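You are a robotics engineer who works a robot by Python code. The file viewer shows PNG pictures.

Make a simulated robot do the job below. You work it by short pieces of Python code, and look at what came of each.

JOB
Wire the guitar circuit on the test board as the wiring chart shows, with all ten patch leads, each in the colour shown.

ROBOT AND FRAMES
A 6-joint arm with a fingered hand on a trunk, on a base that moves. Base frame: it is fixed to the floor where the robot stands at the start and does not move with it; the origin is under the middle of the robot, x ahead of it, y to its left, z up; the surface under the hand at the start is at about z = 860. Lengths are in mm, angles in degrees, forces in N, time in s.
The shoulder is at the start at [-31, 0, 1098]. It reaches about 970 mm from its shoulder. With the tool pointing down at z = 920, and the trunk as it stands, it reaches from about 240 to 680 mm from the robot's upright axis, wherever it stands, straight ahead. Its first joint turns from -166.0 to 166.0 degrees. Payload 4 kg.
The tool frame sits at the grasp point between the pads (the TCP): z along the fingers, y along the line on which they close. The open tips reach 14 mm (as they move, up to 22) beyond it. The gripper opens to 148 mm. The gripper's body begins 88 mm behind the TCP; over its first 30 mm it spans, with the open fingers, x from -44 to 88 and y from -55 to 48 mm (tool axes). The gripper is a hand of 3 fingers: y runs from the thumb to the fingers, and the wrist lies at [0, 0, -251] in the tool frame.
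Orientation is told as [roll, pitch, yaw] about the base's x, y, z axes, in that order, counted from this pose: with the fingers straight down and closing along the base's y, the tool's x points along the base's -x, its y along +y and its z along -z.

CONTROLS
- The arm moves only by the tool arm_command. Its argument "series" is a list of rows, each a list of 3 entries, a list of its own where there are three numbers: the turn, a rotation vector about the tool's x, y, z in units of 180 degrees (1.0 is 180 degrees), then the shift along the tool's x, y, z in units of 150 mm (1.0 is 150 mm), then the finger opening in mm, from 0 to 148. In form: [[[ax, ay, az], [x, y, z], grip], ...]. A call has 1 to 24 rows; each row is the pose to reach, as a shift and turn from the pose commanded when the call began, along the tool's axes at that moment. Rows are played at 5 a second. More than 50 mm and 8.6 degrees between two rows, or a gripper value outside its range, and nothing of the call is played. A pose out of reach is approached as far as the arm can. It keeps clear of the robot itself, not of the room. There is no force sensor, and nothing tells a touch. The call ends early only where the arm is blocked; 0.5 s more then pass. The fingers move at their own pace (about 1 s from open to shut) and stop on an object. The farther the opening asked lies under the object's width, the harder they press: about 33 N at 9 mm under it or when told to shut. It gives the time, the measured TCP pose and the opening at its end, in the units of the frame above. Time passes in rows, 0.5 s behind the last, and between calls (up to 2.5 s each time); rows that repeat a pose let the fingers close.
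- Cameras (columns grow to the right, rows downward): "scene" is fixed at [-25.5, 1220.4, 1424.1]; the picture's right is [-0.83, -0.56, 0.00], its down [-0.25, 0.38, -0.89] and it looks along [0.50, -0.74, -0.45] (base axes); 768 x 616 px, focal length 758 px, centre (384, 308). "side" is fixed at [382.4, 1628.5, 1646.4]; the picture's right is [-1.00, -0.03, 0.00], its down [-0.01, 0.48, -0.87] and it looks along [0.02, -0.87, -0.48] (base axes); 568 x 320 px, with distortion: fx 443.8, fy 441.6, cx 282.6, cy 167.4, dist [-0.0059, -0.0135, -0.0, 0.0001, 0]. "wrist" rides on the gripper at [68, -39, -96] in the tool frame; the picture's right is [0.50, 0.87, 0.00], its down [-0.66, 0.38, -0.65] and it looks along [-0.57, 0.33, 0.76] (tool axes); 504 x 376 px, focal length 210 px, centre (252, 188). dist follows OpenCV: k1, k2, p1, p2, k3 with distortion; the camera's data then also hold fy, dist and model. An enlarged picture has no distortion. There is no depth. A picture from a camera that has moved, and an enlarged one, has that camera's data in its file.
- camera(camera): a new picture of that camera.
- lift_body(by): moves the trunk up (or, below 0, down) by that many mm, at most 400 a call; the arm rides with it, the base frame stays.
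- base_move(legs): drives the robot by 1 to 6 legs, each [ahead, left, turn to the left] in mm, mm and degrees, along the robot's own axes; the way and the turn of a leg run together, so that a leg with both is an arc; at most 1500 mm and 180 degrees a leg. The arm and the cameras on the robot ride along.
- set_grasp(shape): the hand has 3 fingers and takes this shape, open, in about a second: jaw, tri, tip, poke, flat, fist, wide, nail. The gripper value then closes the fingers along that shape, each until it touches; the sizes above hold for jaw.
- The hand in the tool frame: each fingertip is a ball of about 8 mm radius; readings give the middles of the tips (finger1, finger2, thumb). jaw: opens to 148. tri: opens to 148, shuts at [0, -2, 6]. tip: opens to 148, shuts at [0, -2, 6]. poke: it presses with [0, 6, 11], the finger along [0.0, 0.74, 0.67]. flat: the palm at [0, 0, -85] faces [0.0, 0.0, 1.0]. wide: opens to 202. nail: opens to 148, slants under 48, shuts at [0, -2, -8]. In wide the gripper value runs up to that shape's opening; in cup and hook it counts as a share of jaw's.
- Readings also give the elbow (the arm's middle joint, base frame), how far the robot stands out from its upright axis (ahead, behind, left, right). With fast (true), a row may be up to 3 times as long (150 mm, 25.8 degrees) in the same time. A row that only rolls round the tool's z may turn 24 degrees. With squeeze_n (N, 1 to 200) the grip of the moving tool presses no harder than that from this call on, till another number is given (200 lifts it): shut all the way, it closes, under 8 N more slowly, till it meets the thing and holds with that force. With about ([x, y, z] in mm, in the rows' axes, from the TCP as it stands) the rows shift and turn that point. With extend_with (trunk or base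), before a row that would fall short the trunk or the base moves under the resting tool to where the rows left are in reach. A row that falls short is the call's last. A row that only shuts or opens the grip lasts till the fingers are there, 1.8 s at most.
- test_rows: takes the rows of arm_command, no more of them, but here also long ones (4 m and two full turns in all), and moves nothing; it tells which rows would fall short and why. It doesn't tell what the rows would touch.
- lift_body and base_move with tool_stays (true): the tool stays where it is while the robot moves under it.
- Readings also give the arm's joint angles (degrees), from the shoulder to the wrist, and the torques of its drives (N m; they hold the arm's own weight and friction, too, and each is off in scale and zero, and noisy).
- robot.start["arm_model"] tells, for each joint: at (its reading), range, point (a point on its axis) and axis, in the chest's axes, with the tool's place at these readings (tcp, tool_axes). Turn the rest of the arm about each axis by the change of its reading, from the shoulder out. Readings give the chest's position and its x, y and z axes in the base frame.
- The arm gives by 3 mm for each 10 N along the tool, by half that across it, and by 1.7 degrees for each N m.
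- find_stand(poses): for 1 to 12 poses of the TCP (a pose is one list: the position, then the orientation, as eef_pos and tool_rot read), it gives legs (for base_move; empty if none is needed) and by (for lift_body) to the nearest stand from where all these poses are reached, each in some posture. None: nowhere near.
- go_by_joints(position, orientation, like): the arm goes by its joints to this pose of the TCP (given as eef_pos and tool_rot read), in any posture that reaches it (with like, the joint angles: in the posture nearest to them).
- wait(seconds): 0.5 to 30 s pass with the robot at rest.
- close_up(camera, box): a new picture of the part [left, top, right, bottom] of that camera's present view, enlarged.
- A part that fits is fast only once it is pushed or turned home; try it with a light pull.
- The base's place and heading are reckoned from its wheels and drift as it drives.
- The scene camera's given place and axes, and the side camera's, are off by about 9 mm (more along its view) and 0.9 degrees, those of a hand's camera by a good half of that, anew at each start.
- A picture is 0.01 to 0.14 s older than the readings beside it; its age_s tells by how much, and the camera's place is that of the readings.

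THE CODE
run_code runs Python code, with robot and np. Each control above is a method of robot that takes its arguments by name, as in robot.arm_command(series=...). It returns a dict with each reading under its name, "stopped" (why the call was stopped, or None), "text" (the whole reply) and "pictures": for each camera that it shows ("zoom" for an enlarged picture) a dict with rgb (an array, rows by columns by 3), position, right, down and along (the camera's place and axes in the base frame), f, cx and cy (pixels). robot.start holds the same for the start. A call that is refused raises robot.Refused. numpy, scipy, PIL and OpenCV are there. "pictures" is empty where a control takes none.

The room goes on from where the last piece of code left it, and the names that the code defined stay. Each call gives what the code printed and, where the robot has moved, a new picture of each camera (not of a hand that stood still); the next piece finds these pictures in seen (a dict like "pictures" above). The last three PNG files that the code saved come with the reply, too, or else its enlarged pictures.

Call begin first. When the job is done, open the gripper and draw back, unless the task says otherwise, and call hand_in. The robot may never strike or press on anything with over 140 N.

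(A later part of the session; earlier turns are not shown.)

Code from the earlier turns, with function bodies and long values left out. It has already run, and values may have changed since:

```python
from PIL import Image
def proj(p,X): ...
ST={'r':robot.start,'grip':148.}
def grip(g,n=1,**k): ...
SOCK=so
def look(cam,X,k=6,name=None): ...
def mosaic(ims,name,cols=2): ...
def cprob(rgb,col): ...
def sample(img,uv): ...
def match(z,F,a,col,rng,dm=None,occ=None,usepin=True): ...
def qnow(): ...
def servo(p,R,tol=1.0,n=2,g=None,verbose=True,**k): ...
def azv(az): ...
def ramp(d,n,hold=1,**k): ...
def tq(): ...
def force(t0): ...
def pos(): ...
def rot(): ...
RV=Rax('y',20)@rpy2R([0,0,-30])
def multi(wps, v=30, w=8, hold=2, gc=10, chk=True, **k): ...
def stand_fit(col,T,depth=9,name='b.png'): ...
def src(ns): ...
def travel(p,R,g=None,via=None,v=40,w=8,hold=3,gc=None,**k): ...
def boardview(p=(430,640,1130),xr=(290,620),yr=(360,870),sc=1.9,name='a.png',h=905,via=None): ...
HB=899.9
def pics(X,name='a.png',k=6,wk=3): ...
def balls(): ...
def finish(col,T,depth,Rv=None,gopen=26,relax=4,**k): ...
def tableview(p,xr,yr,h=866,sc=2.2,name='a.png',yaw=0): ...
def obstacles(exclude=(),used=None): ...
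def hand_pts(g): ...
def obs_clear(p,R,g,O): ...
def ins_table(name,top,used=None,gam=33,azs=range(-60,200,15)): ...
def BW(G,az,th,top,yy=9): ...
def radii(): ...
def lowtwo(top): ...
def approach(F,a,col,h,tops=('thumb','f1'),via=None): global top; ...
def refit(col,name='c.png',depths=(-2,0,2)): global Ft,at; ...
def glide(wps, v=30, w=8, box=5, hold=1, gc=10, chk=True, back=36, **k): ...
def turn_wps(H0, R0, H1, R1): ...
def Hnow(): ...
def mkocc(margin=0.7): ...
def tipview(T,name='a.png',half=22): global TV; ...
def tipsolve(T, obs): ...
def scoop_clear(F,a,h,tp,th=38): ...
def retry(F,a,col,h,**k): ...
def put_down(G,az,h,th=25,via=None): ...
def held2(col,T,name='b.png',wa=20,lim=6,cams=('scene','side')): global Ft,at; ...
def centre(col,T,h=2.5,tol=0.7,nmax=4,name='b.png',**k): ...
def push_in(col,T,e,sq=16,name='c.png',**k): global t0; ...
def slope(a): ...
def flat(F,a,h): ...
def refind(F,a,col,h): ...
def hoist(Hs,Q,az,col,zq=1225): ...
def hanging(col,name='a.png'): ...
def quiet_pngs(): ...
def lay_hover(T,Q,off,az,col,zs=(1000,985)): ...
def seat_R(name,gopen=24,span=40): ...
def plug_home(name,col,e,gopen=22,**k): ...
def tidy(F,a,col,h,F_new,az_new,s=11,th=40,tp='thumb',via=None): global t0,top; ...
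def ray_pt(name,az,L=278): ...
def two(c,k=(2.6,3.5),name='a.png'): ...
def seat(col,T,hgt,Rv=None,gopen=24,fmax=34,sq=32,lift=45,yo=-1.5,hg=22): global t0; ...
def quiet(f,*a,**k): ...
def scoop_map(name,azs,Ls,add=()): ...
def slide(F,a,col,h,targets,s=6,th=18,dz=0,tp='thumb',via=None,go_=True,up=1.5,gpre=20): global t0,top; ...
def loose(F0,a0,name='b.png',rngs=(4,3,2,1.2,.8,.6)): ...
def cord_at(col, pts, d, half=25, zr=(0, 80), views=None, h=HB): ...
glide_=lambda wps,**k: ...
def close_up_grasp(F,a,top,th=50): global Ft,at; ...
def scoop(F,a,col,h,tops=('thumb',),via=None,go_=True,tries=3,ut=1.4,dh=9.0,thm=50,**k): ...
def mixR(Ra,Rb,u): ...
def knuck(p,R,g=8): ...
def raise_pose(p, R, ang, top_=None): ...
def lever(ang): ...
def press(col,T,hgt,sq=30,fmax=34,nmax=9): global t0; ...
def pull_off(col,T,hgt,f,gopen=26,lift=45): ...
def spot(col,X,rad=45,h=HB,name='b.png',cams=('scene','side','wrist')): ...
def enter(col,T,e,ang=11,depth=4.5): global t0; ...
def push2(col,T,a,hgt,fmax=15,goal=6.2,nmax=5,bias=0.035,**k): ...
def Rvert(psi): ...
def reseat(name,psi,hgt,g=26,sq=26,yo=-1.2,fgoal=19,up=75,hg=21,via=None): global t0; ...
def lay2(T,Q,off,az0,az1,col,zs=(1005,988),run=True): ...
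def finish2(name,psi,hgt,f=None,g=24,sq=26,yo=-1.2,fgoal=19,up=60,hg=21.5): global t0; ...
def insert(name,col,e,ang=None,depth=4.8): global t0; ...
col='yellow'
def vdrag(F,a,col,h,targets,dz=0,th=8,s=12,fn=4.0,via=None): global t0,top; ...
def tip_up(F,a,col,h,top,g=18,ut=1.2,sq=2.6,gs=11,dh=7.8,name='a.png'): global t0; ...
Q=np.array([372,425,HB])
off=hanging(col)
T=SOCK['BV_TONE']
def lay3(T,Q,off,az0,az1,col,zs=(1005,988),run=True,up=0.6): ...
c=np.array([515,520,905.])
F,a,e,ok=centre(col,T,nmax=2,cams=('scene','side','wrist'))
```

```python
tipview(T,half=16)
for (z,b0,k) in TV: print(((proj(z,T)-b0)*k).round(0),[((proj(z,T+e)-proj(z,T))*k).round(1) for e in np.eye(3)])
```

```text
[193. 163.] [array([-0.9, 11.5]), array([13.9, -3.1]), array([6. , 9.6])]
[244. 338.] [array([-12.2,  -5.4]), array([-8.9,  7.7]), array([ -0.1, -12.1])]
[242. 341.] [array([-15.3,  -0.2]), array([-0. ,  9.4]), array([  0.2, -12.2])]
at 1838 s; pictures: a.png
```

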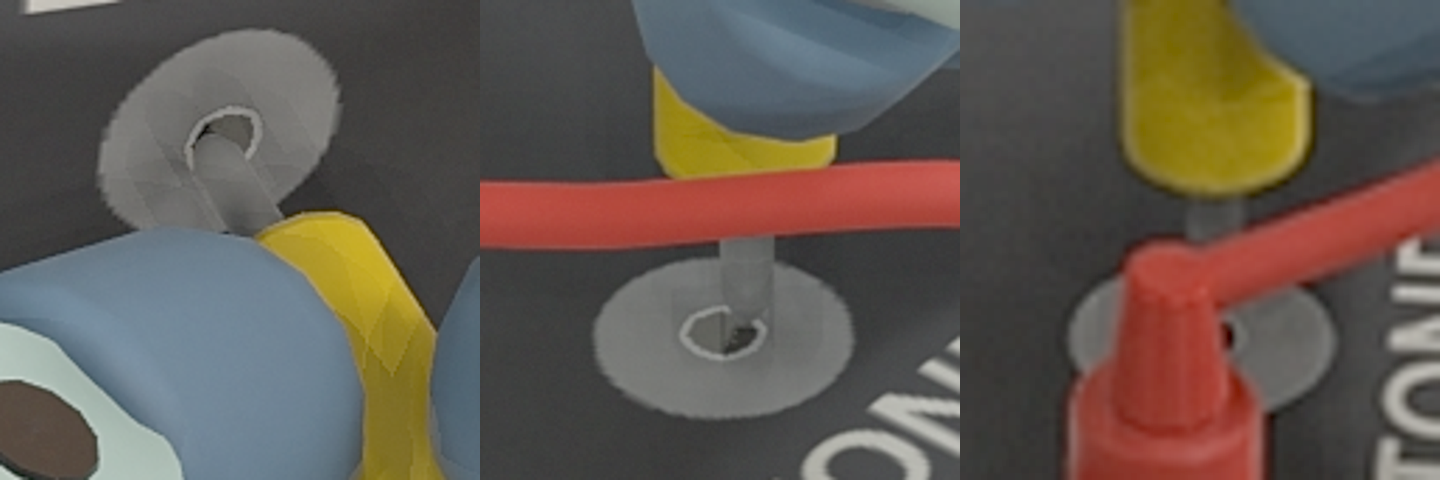

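```python
e=tipsolve(T,[(-4,20),(24,-37),(14,None)])
ramp([-e[0]*.8,-e[1]*.8,1.2],1,hold=2);tipview(T,half=16)
```

```text
tip-hole [-0.88 -1.47  0.57] [-0.1 -0.9 -0.5 -0.8 -0. ]
at 1839 s; pictures: scene, wrist, side, a.png
```

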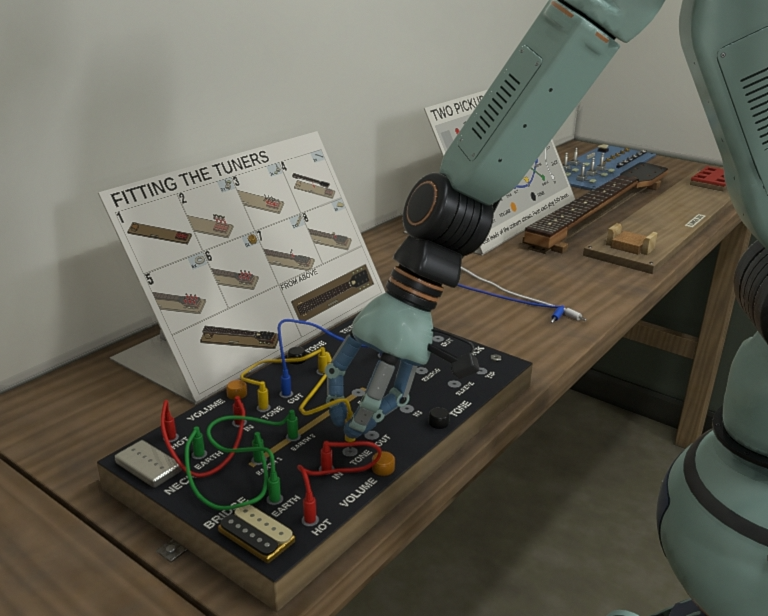

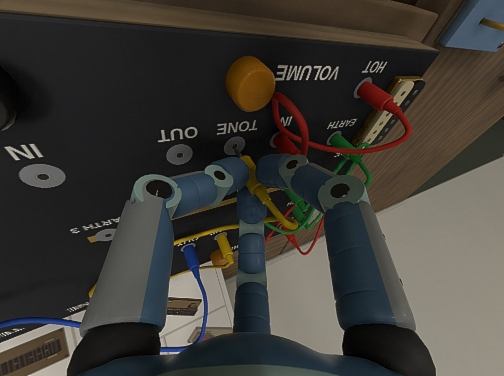

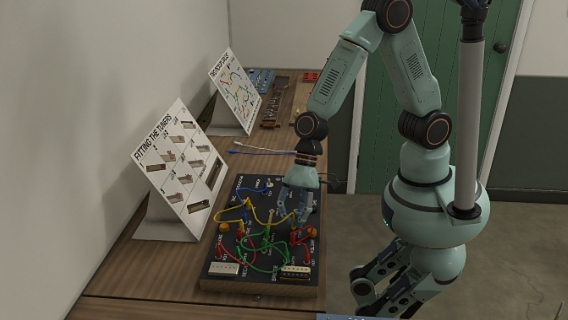

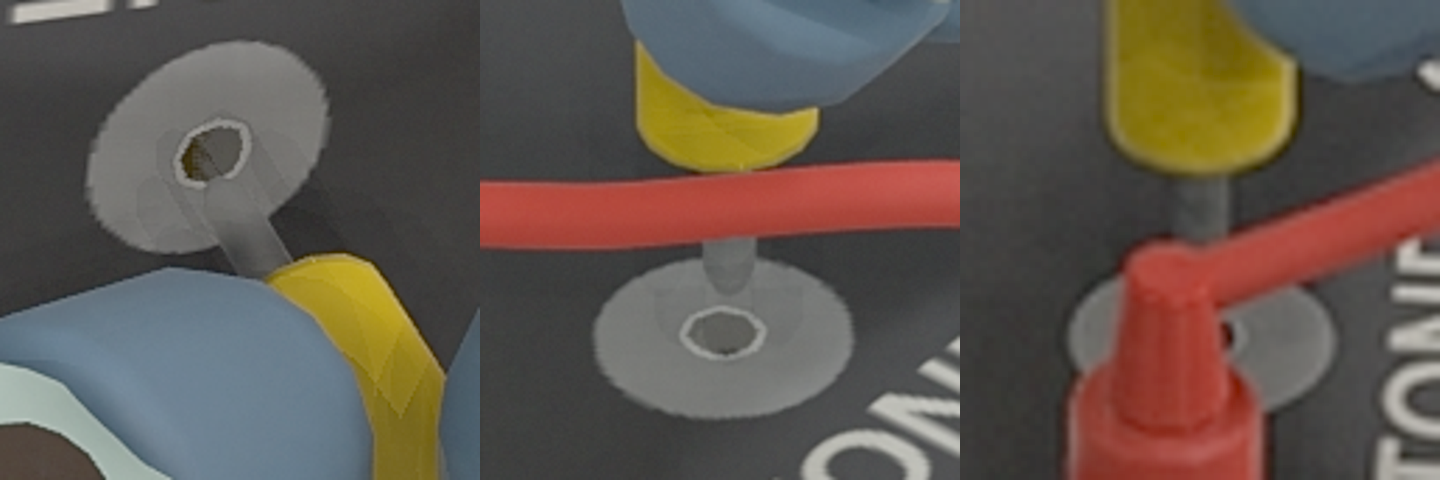

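```python
e=tipsolve(T,[(17,50),(6,-65),(0,None)])
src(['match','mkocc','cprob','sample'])
```

```text
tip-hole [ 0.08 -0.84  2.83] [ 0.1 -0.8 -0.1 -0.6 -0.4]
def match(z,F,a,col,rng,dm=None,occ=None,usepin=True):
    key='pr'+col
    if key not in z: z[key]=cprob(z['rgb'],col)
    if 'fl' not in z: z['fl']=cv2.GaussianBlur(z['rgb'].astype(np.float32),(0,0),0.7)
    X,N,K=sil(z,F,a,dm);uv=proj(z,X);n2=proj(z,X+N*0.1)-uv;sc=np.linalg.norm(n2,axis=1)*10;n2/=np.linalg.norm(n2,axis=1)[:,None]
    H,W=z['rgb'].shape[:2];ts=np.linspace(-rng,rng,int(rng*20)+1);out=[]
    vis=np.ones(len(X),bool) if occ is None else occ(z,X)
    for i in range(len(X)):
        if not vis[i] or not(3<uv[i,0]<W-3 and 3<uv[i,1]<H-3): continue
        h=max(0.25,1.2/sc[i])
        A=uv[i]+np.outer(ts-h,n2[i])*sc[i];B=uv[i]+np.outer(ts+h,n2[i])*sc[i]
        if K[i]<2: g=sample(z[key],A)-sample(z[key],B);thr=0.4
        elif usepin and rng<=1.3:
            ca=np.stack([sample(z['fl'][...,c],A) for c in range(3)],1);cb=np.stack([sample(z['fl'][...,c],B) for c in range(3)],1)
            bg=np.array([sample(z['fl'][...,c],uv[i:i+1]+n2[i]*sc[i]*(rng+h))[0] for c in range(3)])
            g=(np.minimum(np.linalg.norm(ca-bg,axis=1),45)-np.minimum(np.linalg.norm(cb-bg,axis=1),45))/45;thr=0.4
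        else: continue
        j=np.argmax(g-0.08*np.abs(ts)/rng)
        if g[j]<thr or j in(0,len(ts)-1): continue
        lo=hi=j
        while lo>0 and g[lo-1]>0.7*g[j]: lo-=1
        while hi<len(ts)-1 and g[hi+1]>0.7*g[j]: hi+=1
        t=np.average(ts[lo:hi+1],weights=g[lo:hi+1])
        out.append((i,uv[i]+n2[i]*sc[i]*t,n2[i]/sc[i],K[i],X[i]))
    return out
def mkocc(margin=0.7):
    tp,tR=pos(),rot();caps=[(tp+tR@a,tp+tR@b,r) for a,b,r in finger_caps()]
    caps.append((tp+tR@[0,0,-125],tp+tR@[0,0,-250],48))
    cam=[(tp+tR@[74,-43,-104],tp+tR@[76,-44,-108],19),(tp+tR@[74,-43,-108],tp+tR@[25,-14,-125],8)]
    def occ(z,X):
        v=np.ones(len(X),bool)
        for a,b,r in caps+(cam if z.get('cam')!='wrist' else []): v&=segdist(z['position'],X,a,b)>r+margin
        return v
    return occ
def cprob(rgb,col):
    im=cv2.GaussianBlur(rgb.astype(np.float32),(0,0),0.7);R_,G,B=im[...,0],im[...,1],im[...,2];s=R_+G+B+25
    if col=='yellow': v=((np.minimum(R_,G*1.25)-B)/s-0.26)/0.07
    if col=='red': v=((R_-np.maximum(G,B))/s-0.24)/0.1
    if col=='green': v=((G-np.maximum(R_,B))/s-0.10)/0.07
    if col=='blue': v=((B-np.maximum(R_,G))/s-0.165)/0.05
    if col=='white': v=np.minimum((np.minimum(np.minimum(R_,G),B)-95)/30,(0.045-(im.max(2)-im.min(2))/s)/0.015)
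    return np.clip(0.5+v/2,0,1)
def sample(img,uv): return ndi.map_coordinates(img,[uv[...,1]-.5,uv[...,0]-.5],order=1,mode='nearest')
at 1839 s; pictures: none, as the robot has not moved
```

```python
if 'match0' not in globals(): match0=match
def match(z,F,a,col,rng,dm=None,occ=None,usepin=True):
    out=match0(z,F,a,col,rng,dm,occ,usepin)
    if 'oth'+col not in z: z['oth'+col]=np.max([cprob(z['rgb'],c) for c in('red','green','yellow','blue') if c!=col and not(c=='blue' and z.get('cam')=='wrist')],0)
    keep=[]
    for o in out:
        n=o[2]/(o[2]@o[2]);pts=o[1]+np.outer([0.5,1.0],n)
        if sample(z['oth'+col],pts).max()<0.75: keep.append(o)
    return keep
Fp=T+e+[0,0,13.7];Ft=rot().T@(Fp-pos())
F,a,e2,ok=held2(col,T,cams=('scene','side','wrist'))
Ft=rot().T@(Fp-pos())
ramp([0,0.5,0],1,hold=0)
r_=insert('BV_TONE',col,e);print(r_)
```

```text
tip-hole [ 0.4 -1.5  3.7] a [ 0.02 -0.05 -1.  ] [11 24  8] 0.21 sd [0.11 0.26 0.11] shift [0.  0.1 0.8] 
tip-hole [ 0.3  0.6 -2.6] a [ 0.03  0.01 -1.  ] [11 17 16] 0.18 [12.6 13.2 11.3]
[1.5 1.9 0.7]
  standing: front height 11.04 a [ 0.04 -0.01 -1.  ] [[4, 6, 0, 0], [12, 5, 0, 0]] 0.25
  standing: front height 10.31 a [ 0.05  0.02 -1.  ] [[2, 9, 0, 0], [10, 4, 0, 0]] 0.18
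[ 0.1  1.4 -0.1] [11.3 11.9  9.6]
  standing: front height 8.42 a [-0.01  0.06 -1.  ] [[1, 12, 0, 0], [8, 4, 0, 0]] 0.15
   force [-0.7  0.9  4.7] [12.5 11.9  9.6]
  standing: front height 6.46 a [ 0.05 -0.02 -1.  ] [[3, 12, 0, 0], [8, 2, 0, 0]] 0.23
   force [-0.6  0.4  6.5] [12.5 13.   8.4]
  standing: front height 4.46 a [-0.02  0.01 -1.  ] [[1, 12, 0, 0], [7, 8, 0, 0]] 0.13
   force [-0.9  0.7 14.5] [13.4 11.5  7.9]
(array([-0.02,  0.01, -1.  ]), np.float64(4.4624154111166945), array([-0.93,  0.67, 14.5 ]))
at 1843 s; pictures: scene, wrist, side, a.png, b.png, c.png
```

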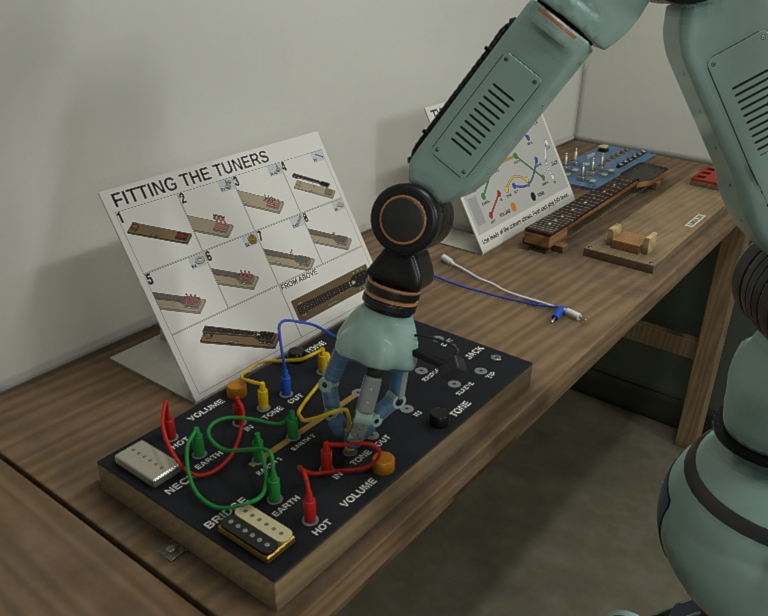

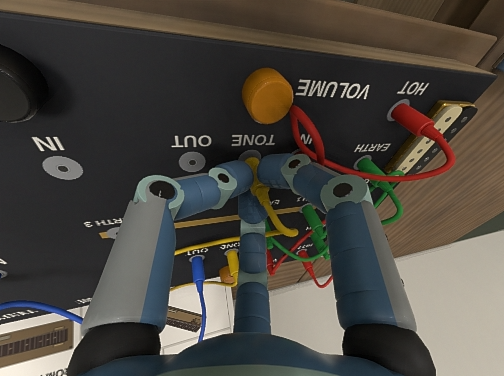

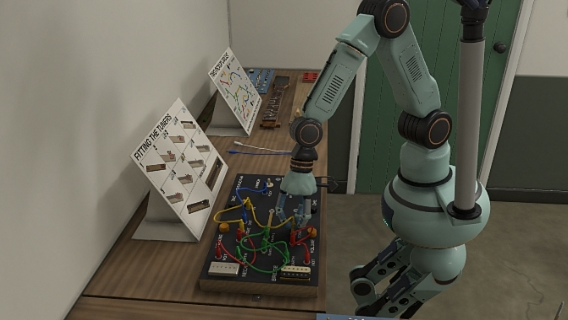

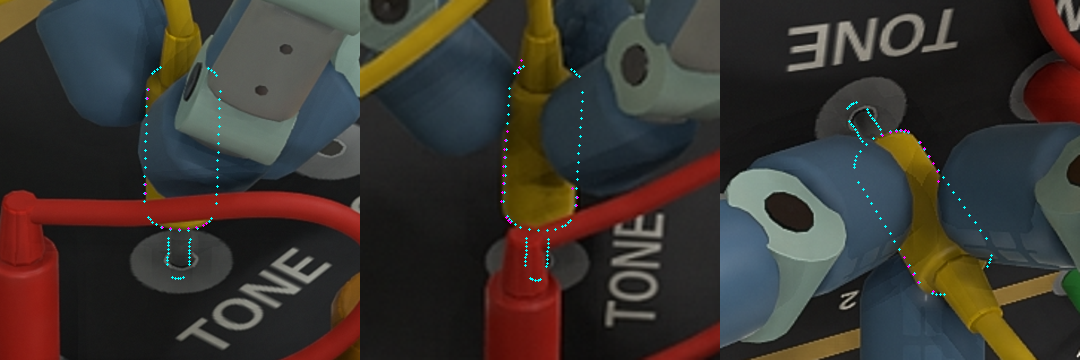

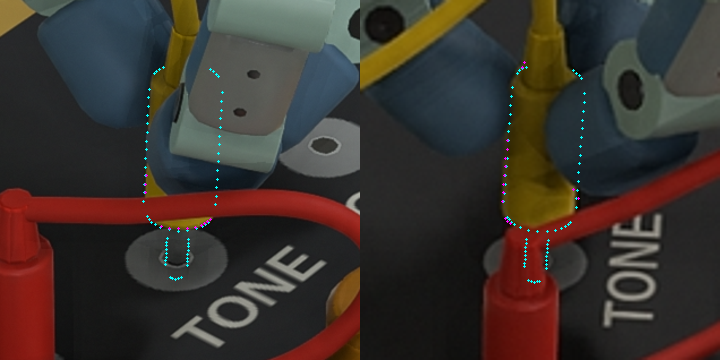

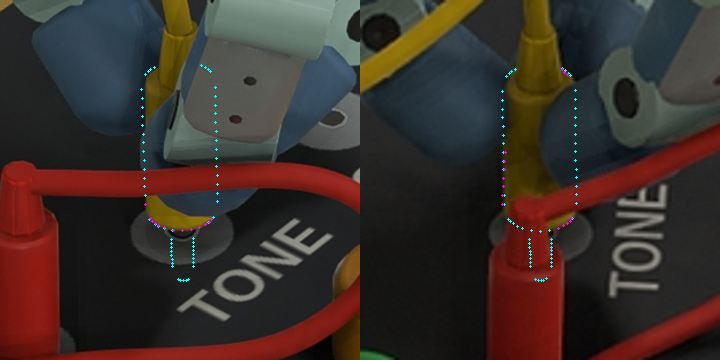

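```python
a,hgt,f=r_
r=finish2('BV_TONE',75,hgt,f)
```

```text
BV_TONE {'kBV': 11}
 grip [-0.9  0.7 -2.9] [10.7 13.6  8.2]
  standing: front height 4.32 a [ 0.   -0.04 -1.  ] [[4, 10, 0, 0], [5, 5, 0, 0]] 0.16
   force [-0.5 -1.2 17. ] slip 2.1 [10.1 11.4  7.4]
  standing: front height 3.00 a [-0.   -0.05 -1.  ] [[4, 10, 0, 0], [5, 5, 0, 0]] 0.14
   force [-1.4 -1.4 17.9] slip 0.8 [10.1 11.4  7.4]
  standing: front height 0.47 a [-0.02 -0.06 -1.  ] [[2, 10, 0, 0], [4, 5, 0, 0]] 0.16
   force [-0.7 -1.5 18.2] slip 1.6 [10.1 11.4  7.4]
  standing: front height -0.20 a [-0.  0. -1.] [[2, 11, 0, 0], [4, 6, 0, 0]] 0.23
   force [-1.2 -0.7 24.2] slip 1.6 [10.1 11.4  7.4]
   pull 2.2   pull 1.5   pull -10.5
  standing: front height 0.16 a [-0.   -0.03 -1.  ] [[22, 21, 0, 0], [22, 12, 0, 0]] 0.15
at 1860 s; pictures: scene, wrist, side, b.png, a.png, c.png
```

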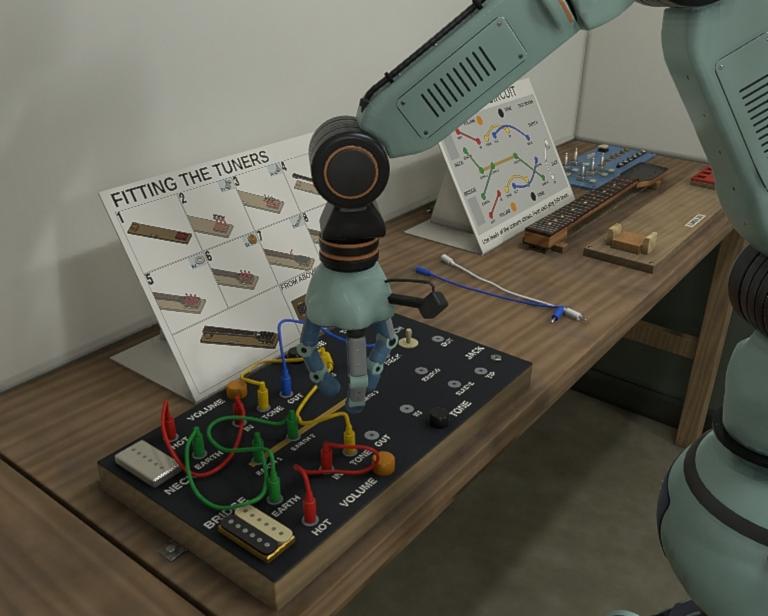

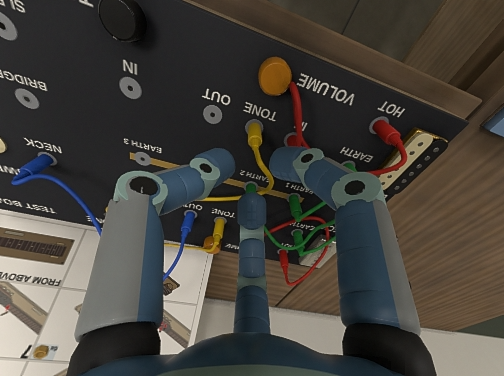

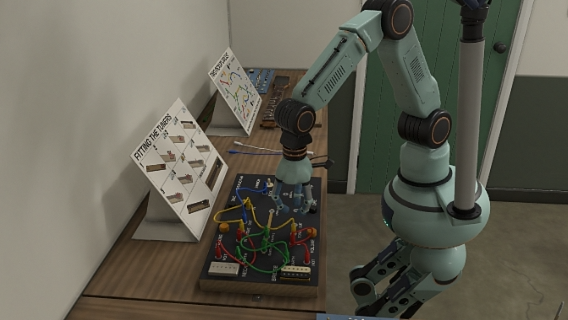

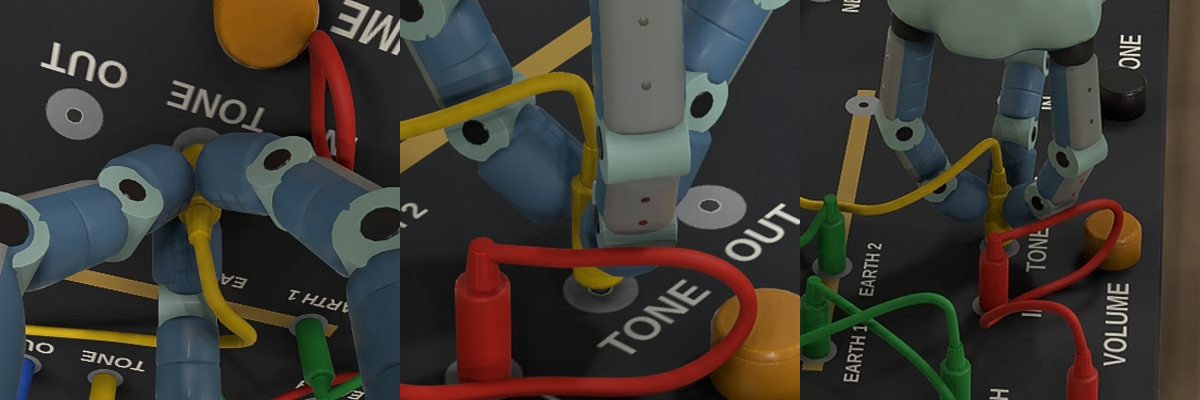

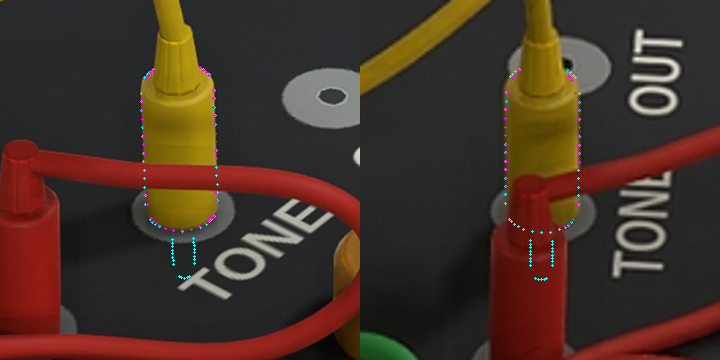

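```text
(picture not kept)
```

```python
im=boardview(p=(420,590,1110),xr=(300,600),yr=(400,760),sc=2.6,via=[pos()+[0,0,70]])
c=np.array([470,590,915.]);mosaic([look('scene',c,4),look('side',c,6)],'b.png')
```

```text
at 1863 s; pictures: scene, wrist, side, a.png, b.png
```

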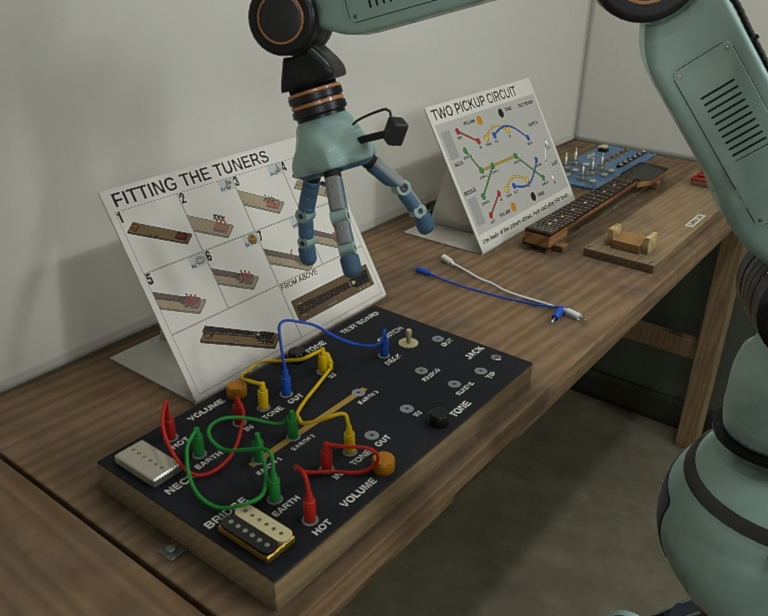

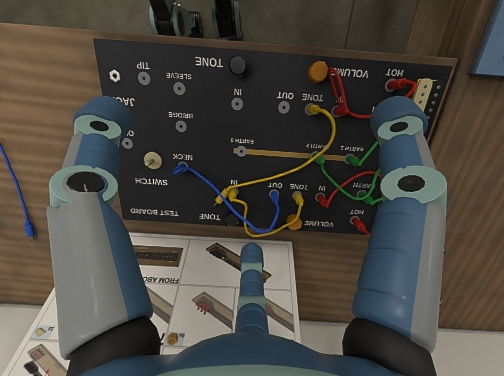

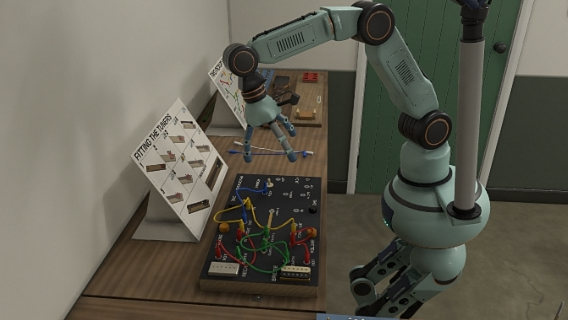

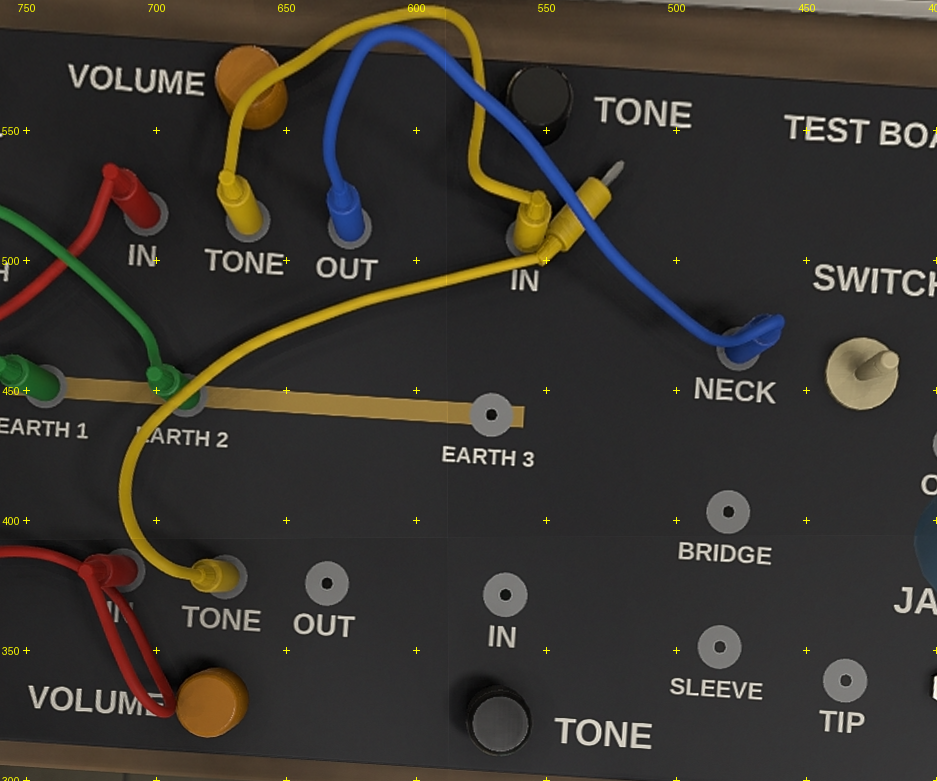

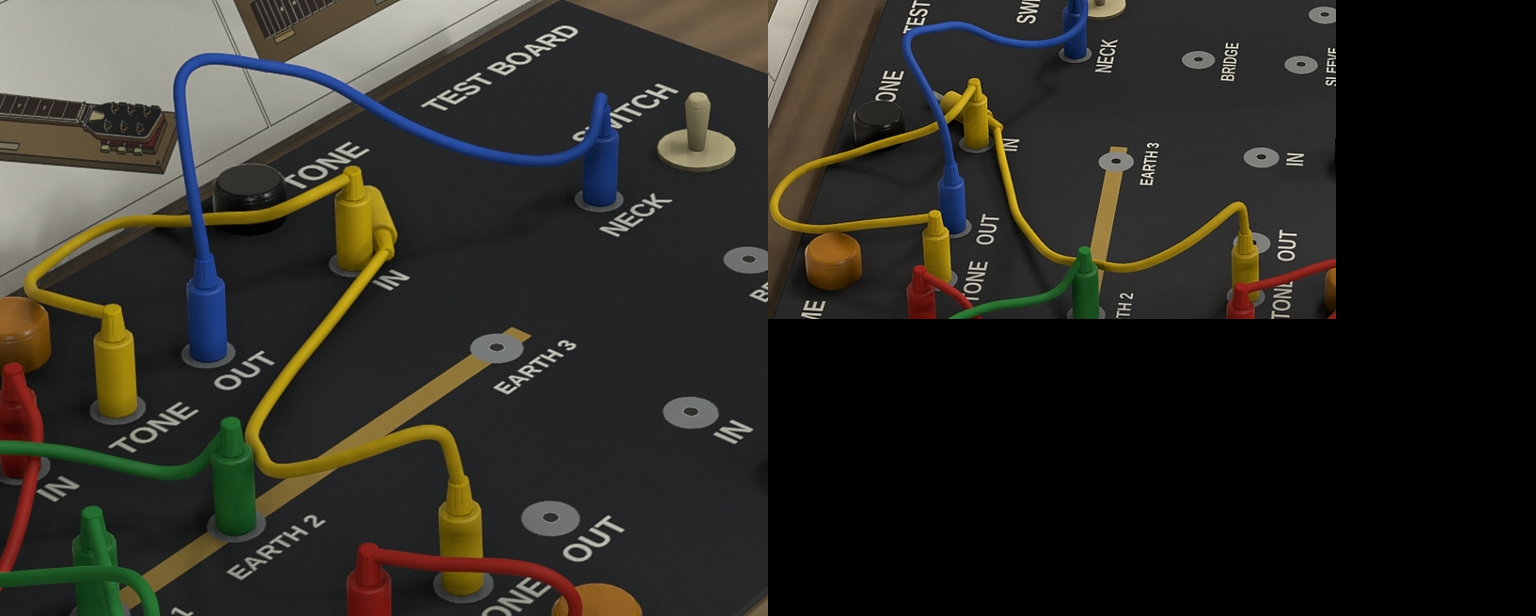

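```python
cp=cord_at(col,[(495,580),(490,600),(482,625),(472,645),(458,665)],azv(-75),half=18,zr=(0,60))
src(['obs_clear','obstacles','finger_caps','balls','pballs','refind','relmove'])
```

```text
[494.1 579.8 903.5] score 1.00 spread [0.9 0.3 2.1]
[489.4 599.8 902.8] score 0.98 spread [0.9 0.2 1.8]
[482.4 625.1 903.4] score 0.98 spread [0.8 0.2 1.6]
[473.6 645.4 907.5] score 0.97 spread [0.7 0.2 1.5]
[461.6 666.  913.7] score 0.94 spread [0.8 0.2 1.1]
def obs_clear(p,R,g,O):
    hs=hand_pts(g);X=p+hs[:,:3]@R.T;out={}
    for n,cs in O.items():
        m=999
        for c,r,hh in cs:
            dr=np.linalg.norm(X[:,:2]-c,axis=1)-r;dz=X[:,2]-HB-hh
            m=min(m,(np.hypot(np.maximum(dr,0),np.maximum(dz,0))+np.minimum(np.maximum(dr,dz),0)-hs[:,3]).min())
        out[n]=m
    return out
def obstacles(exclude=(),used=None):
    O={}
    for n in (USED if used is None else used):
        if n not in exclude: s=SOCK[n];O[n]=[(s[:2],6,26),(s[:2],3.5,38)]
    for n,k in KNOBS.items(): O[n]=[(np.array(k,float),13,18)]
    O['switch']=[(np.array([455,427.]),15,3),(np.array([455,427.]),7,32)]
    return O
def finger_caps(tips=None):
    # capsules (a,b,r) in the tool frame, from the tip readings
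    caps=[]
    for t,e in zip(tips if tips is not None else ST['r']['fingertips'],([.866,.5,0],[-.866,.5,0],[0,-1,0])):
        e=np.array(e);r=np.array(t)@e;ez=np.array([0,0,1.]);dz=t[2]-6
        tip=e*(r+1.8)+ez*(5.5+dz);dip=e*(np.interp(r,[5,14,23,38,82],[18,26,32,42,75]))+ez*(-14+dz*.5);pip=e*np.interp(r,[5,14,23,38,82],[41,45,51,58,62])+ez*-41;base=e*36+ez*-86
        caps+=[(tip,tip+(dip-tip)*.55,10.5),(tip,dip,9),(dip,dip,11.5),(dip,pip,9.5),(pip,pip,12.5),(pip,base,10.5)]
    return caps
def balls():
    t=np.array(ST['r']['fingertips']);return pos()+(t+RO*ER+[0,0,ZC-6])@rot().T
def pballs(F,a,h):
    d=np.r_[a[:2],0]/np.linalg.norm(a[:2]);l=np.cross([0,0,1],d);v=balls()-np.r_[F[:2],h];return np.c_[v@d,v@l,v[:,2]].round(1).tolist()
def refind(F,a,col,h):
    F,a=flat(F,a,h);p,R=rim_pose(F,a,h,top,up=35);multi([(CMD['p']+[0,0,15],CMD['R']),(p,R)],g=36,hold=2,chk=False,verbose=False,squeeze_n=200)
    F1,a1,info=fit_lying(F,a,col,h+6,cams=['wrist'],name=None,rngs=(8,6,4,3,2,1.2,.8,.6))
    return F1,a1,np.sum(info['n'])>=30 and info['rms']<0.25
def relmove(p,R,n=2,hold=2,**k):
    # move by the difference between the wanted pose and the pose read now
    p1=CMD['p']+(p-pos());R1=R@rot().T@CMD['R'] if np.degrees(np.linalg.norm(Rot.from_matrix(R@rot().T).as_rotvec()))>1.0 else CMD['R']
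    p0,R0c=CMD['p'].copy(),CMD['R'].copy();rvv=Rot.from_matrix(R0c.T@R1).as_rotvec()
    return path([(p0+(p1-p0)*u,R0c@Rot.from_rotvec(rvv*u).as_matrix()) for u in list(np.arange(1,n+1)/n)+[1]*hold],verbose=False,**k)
at 1863 s; pictures: 3793_zoom.png, 3794_zoom.png, 3795_zoom.png
```

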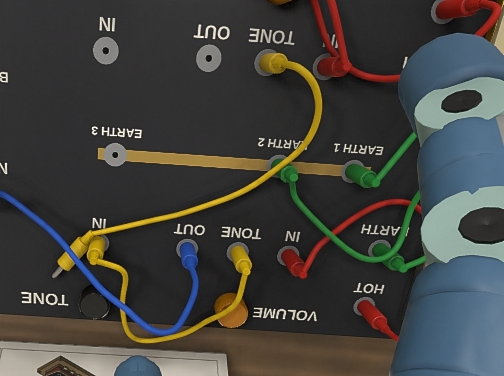

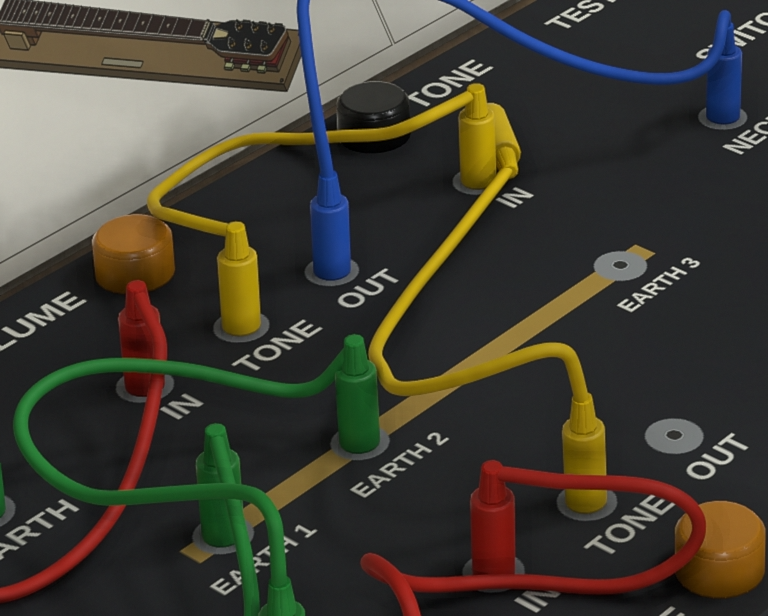

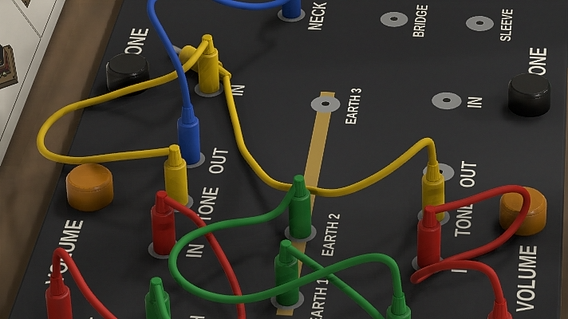

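```python
cq=cord_at(col,[(448,680)],azv(-50),half=18,zr=(5,70))+cord_at(col,[(435,688),(420,692),(405,692)],azv(0),half=20,zr=(5,80))
O=obstacles()
for C_ in (cp[4],cq[0],cq[1],cq[2]):
    print(C_.round(0))
    for dzt in (max(HB+15.5,C_[2]-10),):
        print('  tcp z',round(dzt),[(psi,round(min(min(obs_clear(np.r_[C_[:2],dzt],Rvert(psi),g,O).values()) for g in(0,16)))) for psi in range(-180,180,15)])
Image.new('RGB',(8,8)).save('c.png')
```

```text
[441.6 674.7 943.9] score 0.39 spread [1.5 1.3 4.4]
[435.  691.5 928.6] score 0.99 spread [0.  1.2 1.3]
[420.  698.1 936.1] score 1.01 spread [0.  1.1 1. ]
[405.  697.2 944.9] score 1.03 spread [0.  1.1 1.2]
[462. 666. 914.]
  tcp z 915 [(-180, -14), (-165, -9), (-150, -3), (-135, 3), (-120, 7), (-105, 2), (-90, -3), (-75, -9), (-60, -14), (-45, -9), (-30, -3), (-15, 3), (0, 7), (15, 2), (30, -3), (45, -9), (60, -14), (75, -9), (90, -3), (105, 3), (120, 7), (135, 2), (150, -3), (165, -9)]
[442. 675. 944.]
  tcp z 934 [(-180, -2), (-165, -3), (-150, -6), (-135, -8), (-120, -10), (-105, -10), (-90, -7), (-75, -5), (-60, -2), (-45, -3), (-30, -6), (-15, -8), (0, -10), (15, -10), (30, -7), (45, -5), (60, -2), (75, -3), (90, -6), (105, -8), (120, -10), (135, -10), (150, -7), (165, -5)]
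[435. 691. 929.]
  tcp z 919 [(-180, -13), (-165, -10), (-150, -7), (-135, -4), (-120, -5), (-105, -8), (-90, -11), (-75, -13), (-60, -13), (-45, -10), (-30, -7), (-15, -4), (0, -5), (15, -8), (30, -11), (45, -13), (60, -13), (75, -10), (90, -7), (105, -4), (120, -5), (135, -8), (150, -11), (165, -13)]
[420. 698. 936.]
  tcp z 926 [(-180, -5), (-165, 1), (-150, 1), (-135, 0), (-120, 4), (-105, -1), (-90, -8), (-75, -9), (-60, -5), (-45, 1), (-30, 1), (-15, 0), (0, 4), (15, -1), (30, -8), (45, -9), (60, -5), (75, 1), (90, 1), (105, 0), (120, 4), (135, -1), (150, -8), (165, -9)]
at 1863 s; pictures: c.png
```

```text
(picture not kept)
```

```python
res=[]
for x in range(400,425,3):
    y=np.interp(x,[405,420,435],[697.2,698.1,691.5]);z=np.interp(x,[395,405,420,435],[950,944.9,936.1,928.6])
    for psi in (-160,-150,-140,-100,-90,-80,-40,-30,-20,20,30,40,80,90,100,140,150,160):
        c=min(min(obs_clear(np.r_[x,y,z-6],Rvert(psi),g,O).values()) for g in(0,20));res.append((round(c,1),x,round(y),round(z),psi))
print(sorted(res)[::-1][:20])
print(qnow().round(0),RV.round(2))
```

```text
[(np.float64(4.4), 412, 698, 941, 140), (np.float64(4.4), 412, 698, 941, 20), (np.float64(4.4), 412, 698, 941, -100), (np.float64(3.0), 424, 696, 934, 100), (np.float64(3.0), 424, 696, 934, -20), (np.float64(3.0), 424, 696, 934, -140), (np.float64(3.0), 409, 697, 943, 140), (np.float64(3.0), 409, 697, 943, 20), (np.float64(3.0), 409, 697, 943, -100), (np.float64(2.9), 424, 696, 934, 90), (np.float64(2.9), 424, 696, 934, -30), (np.float64(2.9), 424, 696, 934, -150), (np.float64(2.8), 400, 697, 947, 140), (np.float64(2.8), 400, 697, 947, 20), (np.float64(2.8), 400, 697, 947, -100), (np.float64(2.5), 418, 698, 937, 80), (np.float64(2.5), 418, 698, 937, -40), (np.float64(2.5), 418, 698, 937, -160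), (np.float64(2.4), 403, 697, 946, 140), (np.float64(2.4), 403, 697, 946, 20)]
[-21.  20.  78.   4.  92. -38.] [[-0.81  0.47 -0.34]
 [ 0.5   0.87  0.  ]
 [ 0.3  -0.17 -0.94]]
at 1863 s; pictures: none, as the robot has not moved
```

```python
pc=np.array([412,695,936.]);Rc=Rvert(27)
print({k:round(v,1) for k,v in obs_clear(pc,Rc,22,O).items() if v<15})
travel(pc+[0,0,70],Rc,g=22,squeeze_n=200,hold=2);servo(pc+[0,0,70],Rc)
cq=cord_at(col,[(412,697)],azv(0),half=15,zr=(25,60))
ramp([0,0,-45],4,hold=1);i1=pics(np.array([412,697,941.]),None,k=5,wk=2)
ramp([0,0,-25],3,hold=1);i2=pics(np.array([412,697,941.]),None,k=5,wk=2);mosaic(i1+i2,'a.png',3);print(pos(),balls().round(0))
```

```text
{'BV_TONE': np.float64(0.5), 'E2': np.float64(3.0)}
servo err [ 0.51 -1.32 -1.68] 0.37
[412.  698.6 940.7] score 1.07 spread [0.  1.3 1.5]
[411.92 696.79 934.72] [[413. 719. 929.]
 [431. 685. 930.]
 [392. 687. 930.]]
at 1868 s; pictures: scene, wrist, side, a.png
```

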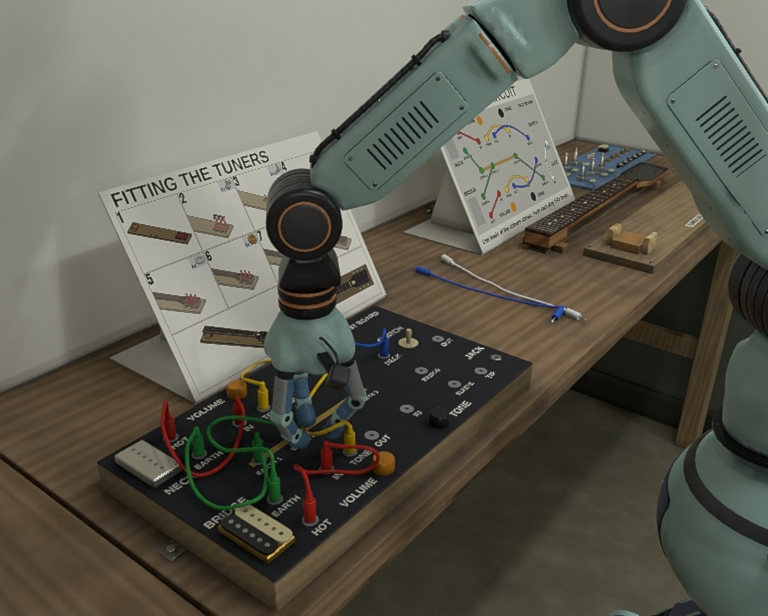

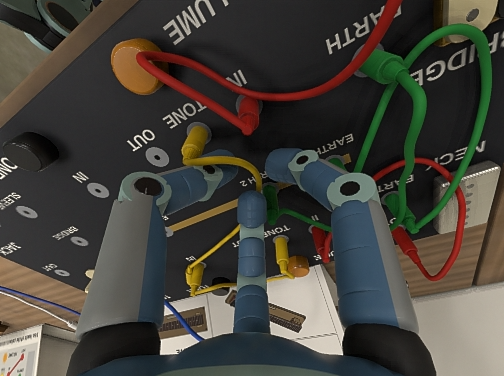

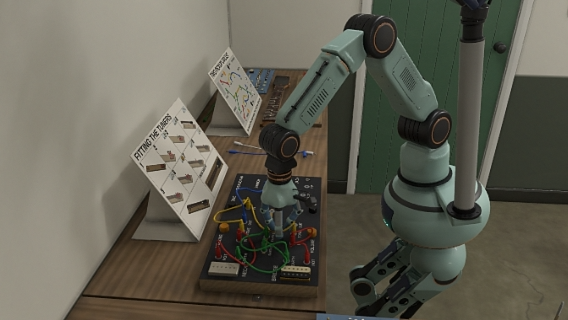

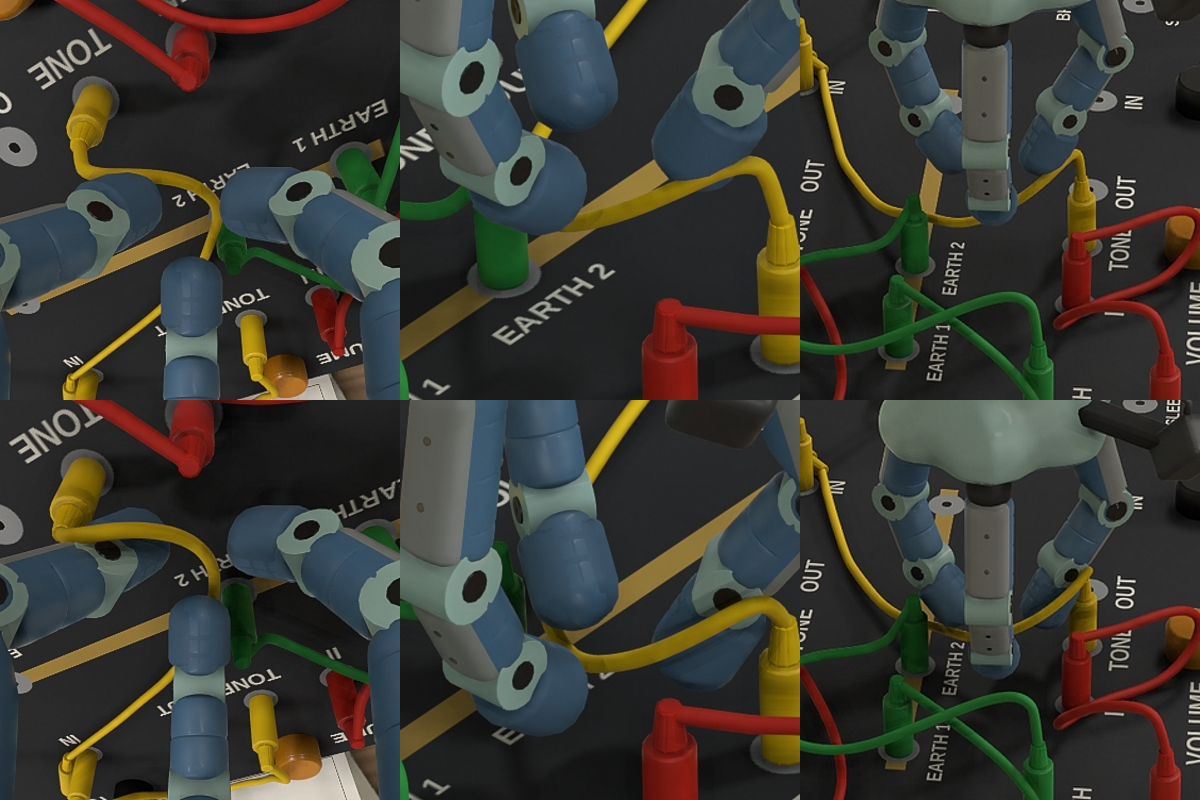

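```python
ramp([0,0,-2],1,hold=0);t0=tq();grip(0,2,squeeze_n=12);print(radii(),force(t0).round(1));i1=pics(np.array([412,697,941.]),None,k=5,wk=2)
multi([([414,692,950],Rvert(27)),([428,660,950],Rvert(10)),([428,625,945],Rvert(-10))],v=10,w=5,hold=1,gc=0,verbose=False);print(radii(),force(t0).round(1))
i2=pics(np.array([445,620,930.]),None,k=3,wk=1.5);mosaic(i1+i2,'a.png',3)
```

```text
[8.5 7.6 7.7] [-0.2 -0.5 -2.3]
[5.3 2.4 7.7] [-4.3  3.7 -1.1]
at 1873 s; pictures: scene, wrist, side, a.png
```

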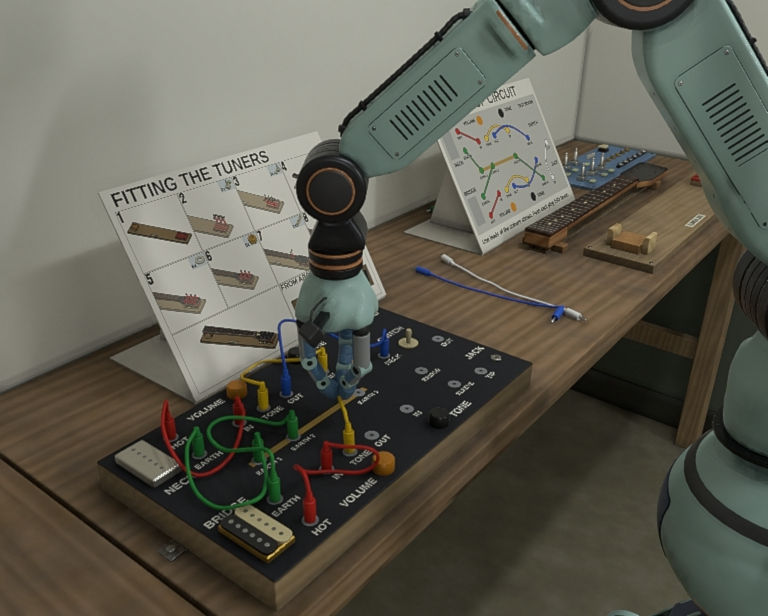

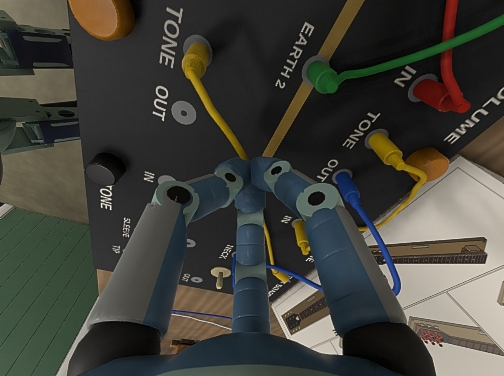

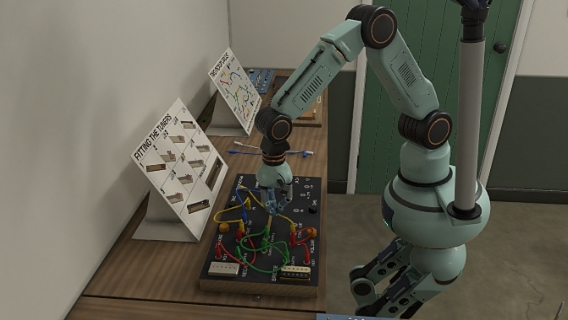

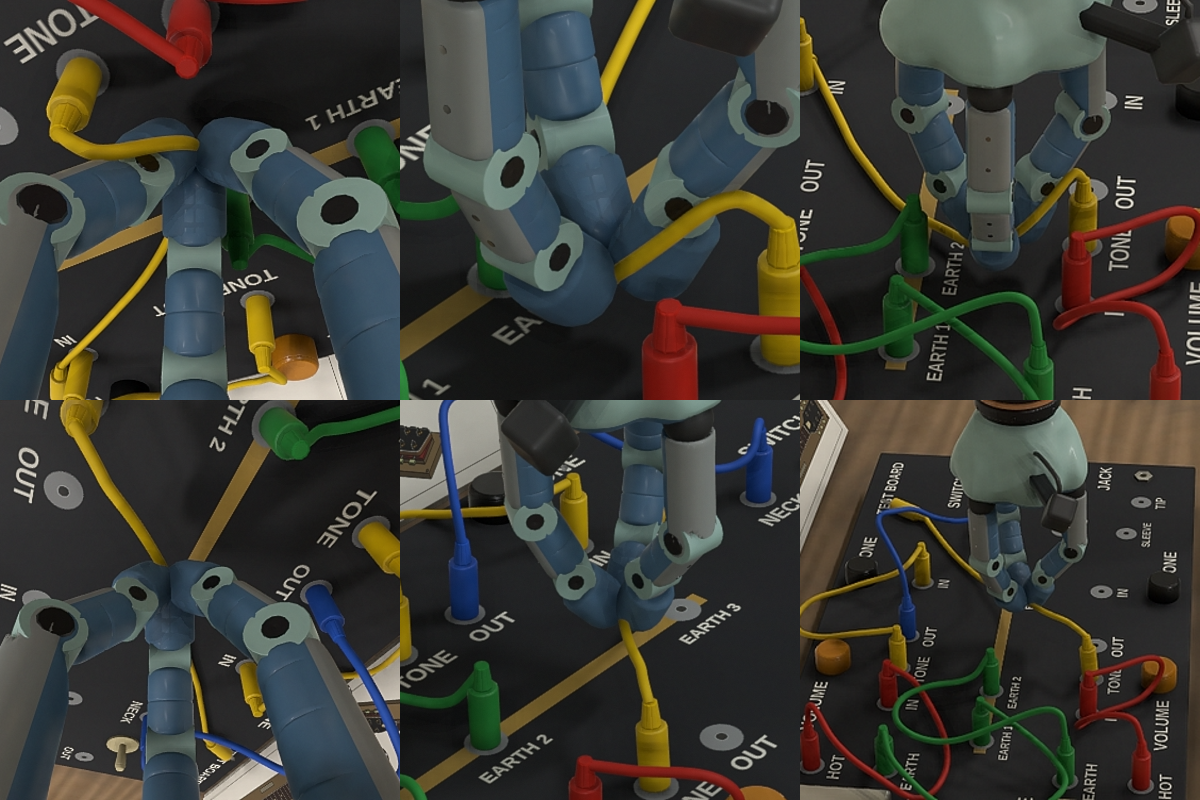

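```python
print(pos(),balls().round(0),ST['r']['fingertips'])
i1=pics(pos()+[0,0,-8],None,k=6,wk=3);i2=pics(np.array([510,490,910.]),None,k=5,wk=3);mosaic(i1+i2,'a.png',3)
stand_fit('yellow',SOCK['BV_TONE'],13.7,name='b.png');Image.new('RGB',(8,8)).save('c.png')
```

```text
[430.37 624.62 946.32] [[436. 631. 940.]
 [431. 619. 943.]
 [419. 627. 939.]] [[4.7, 2.4, 6.6], [-2.7, 0.2, 4.4], [0.0, -7.7, 7.7]]
  standing: front height 0.30 a [-0.09  0.03 -1.  ] [[22, 21, 0, 0], [25, 13, 0, 0]] 0.25
at 1873 s; pictures: a.png, b.png, c.png
```

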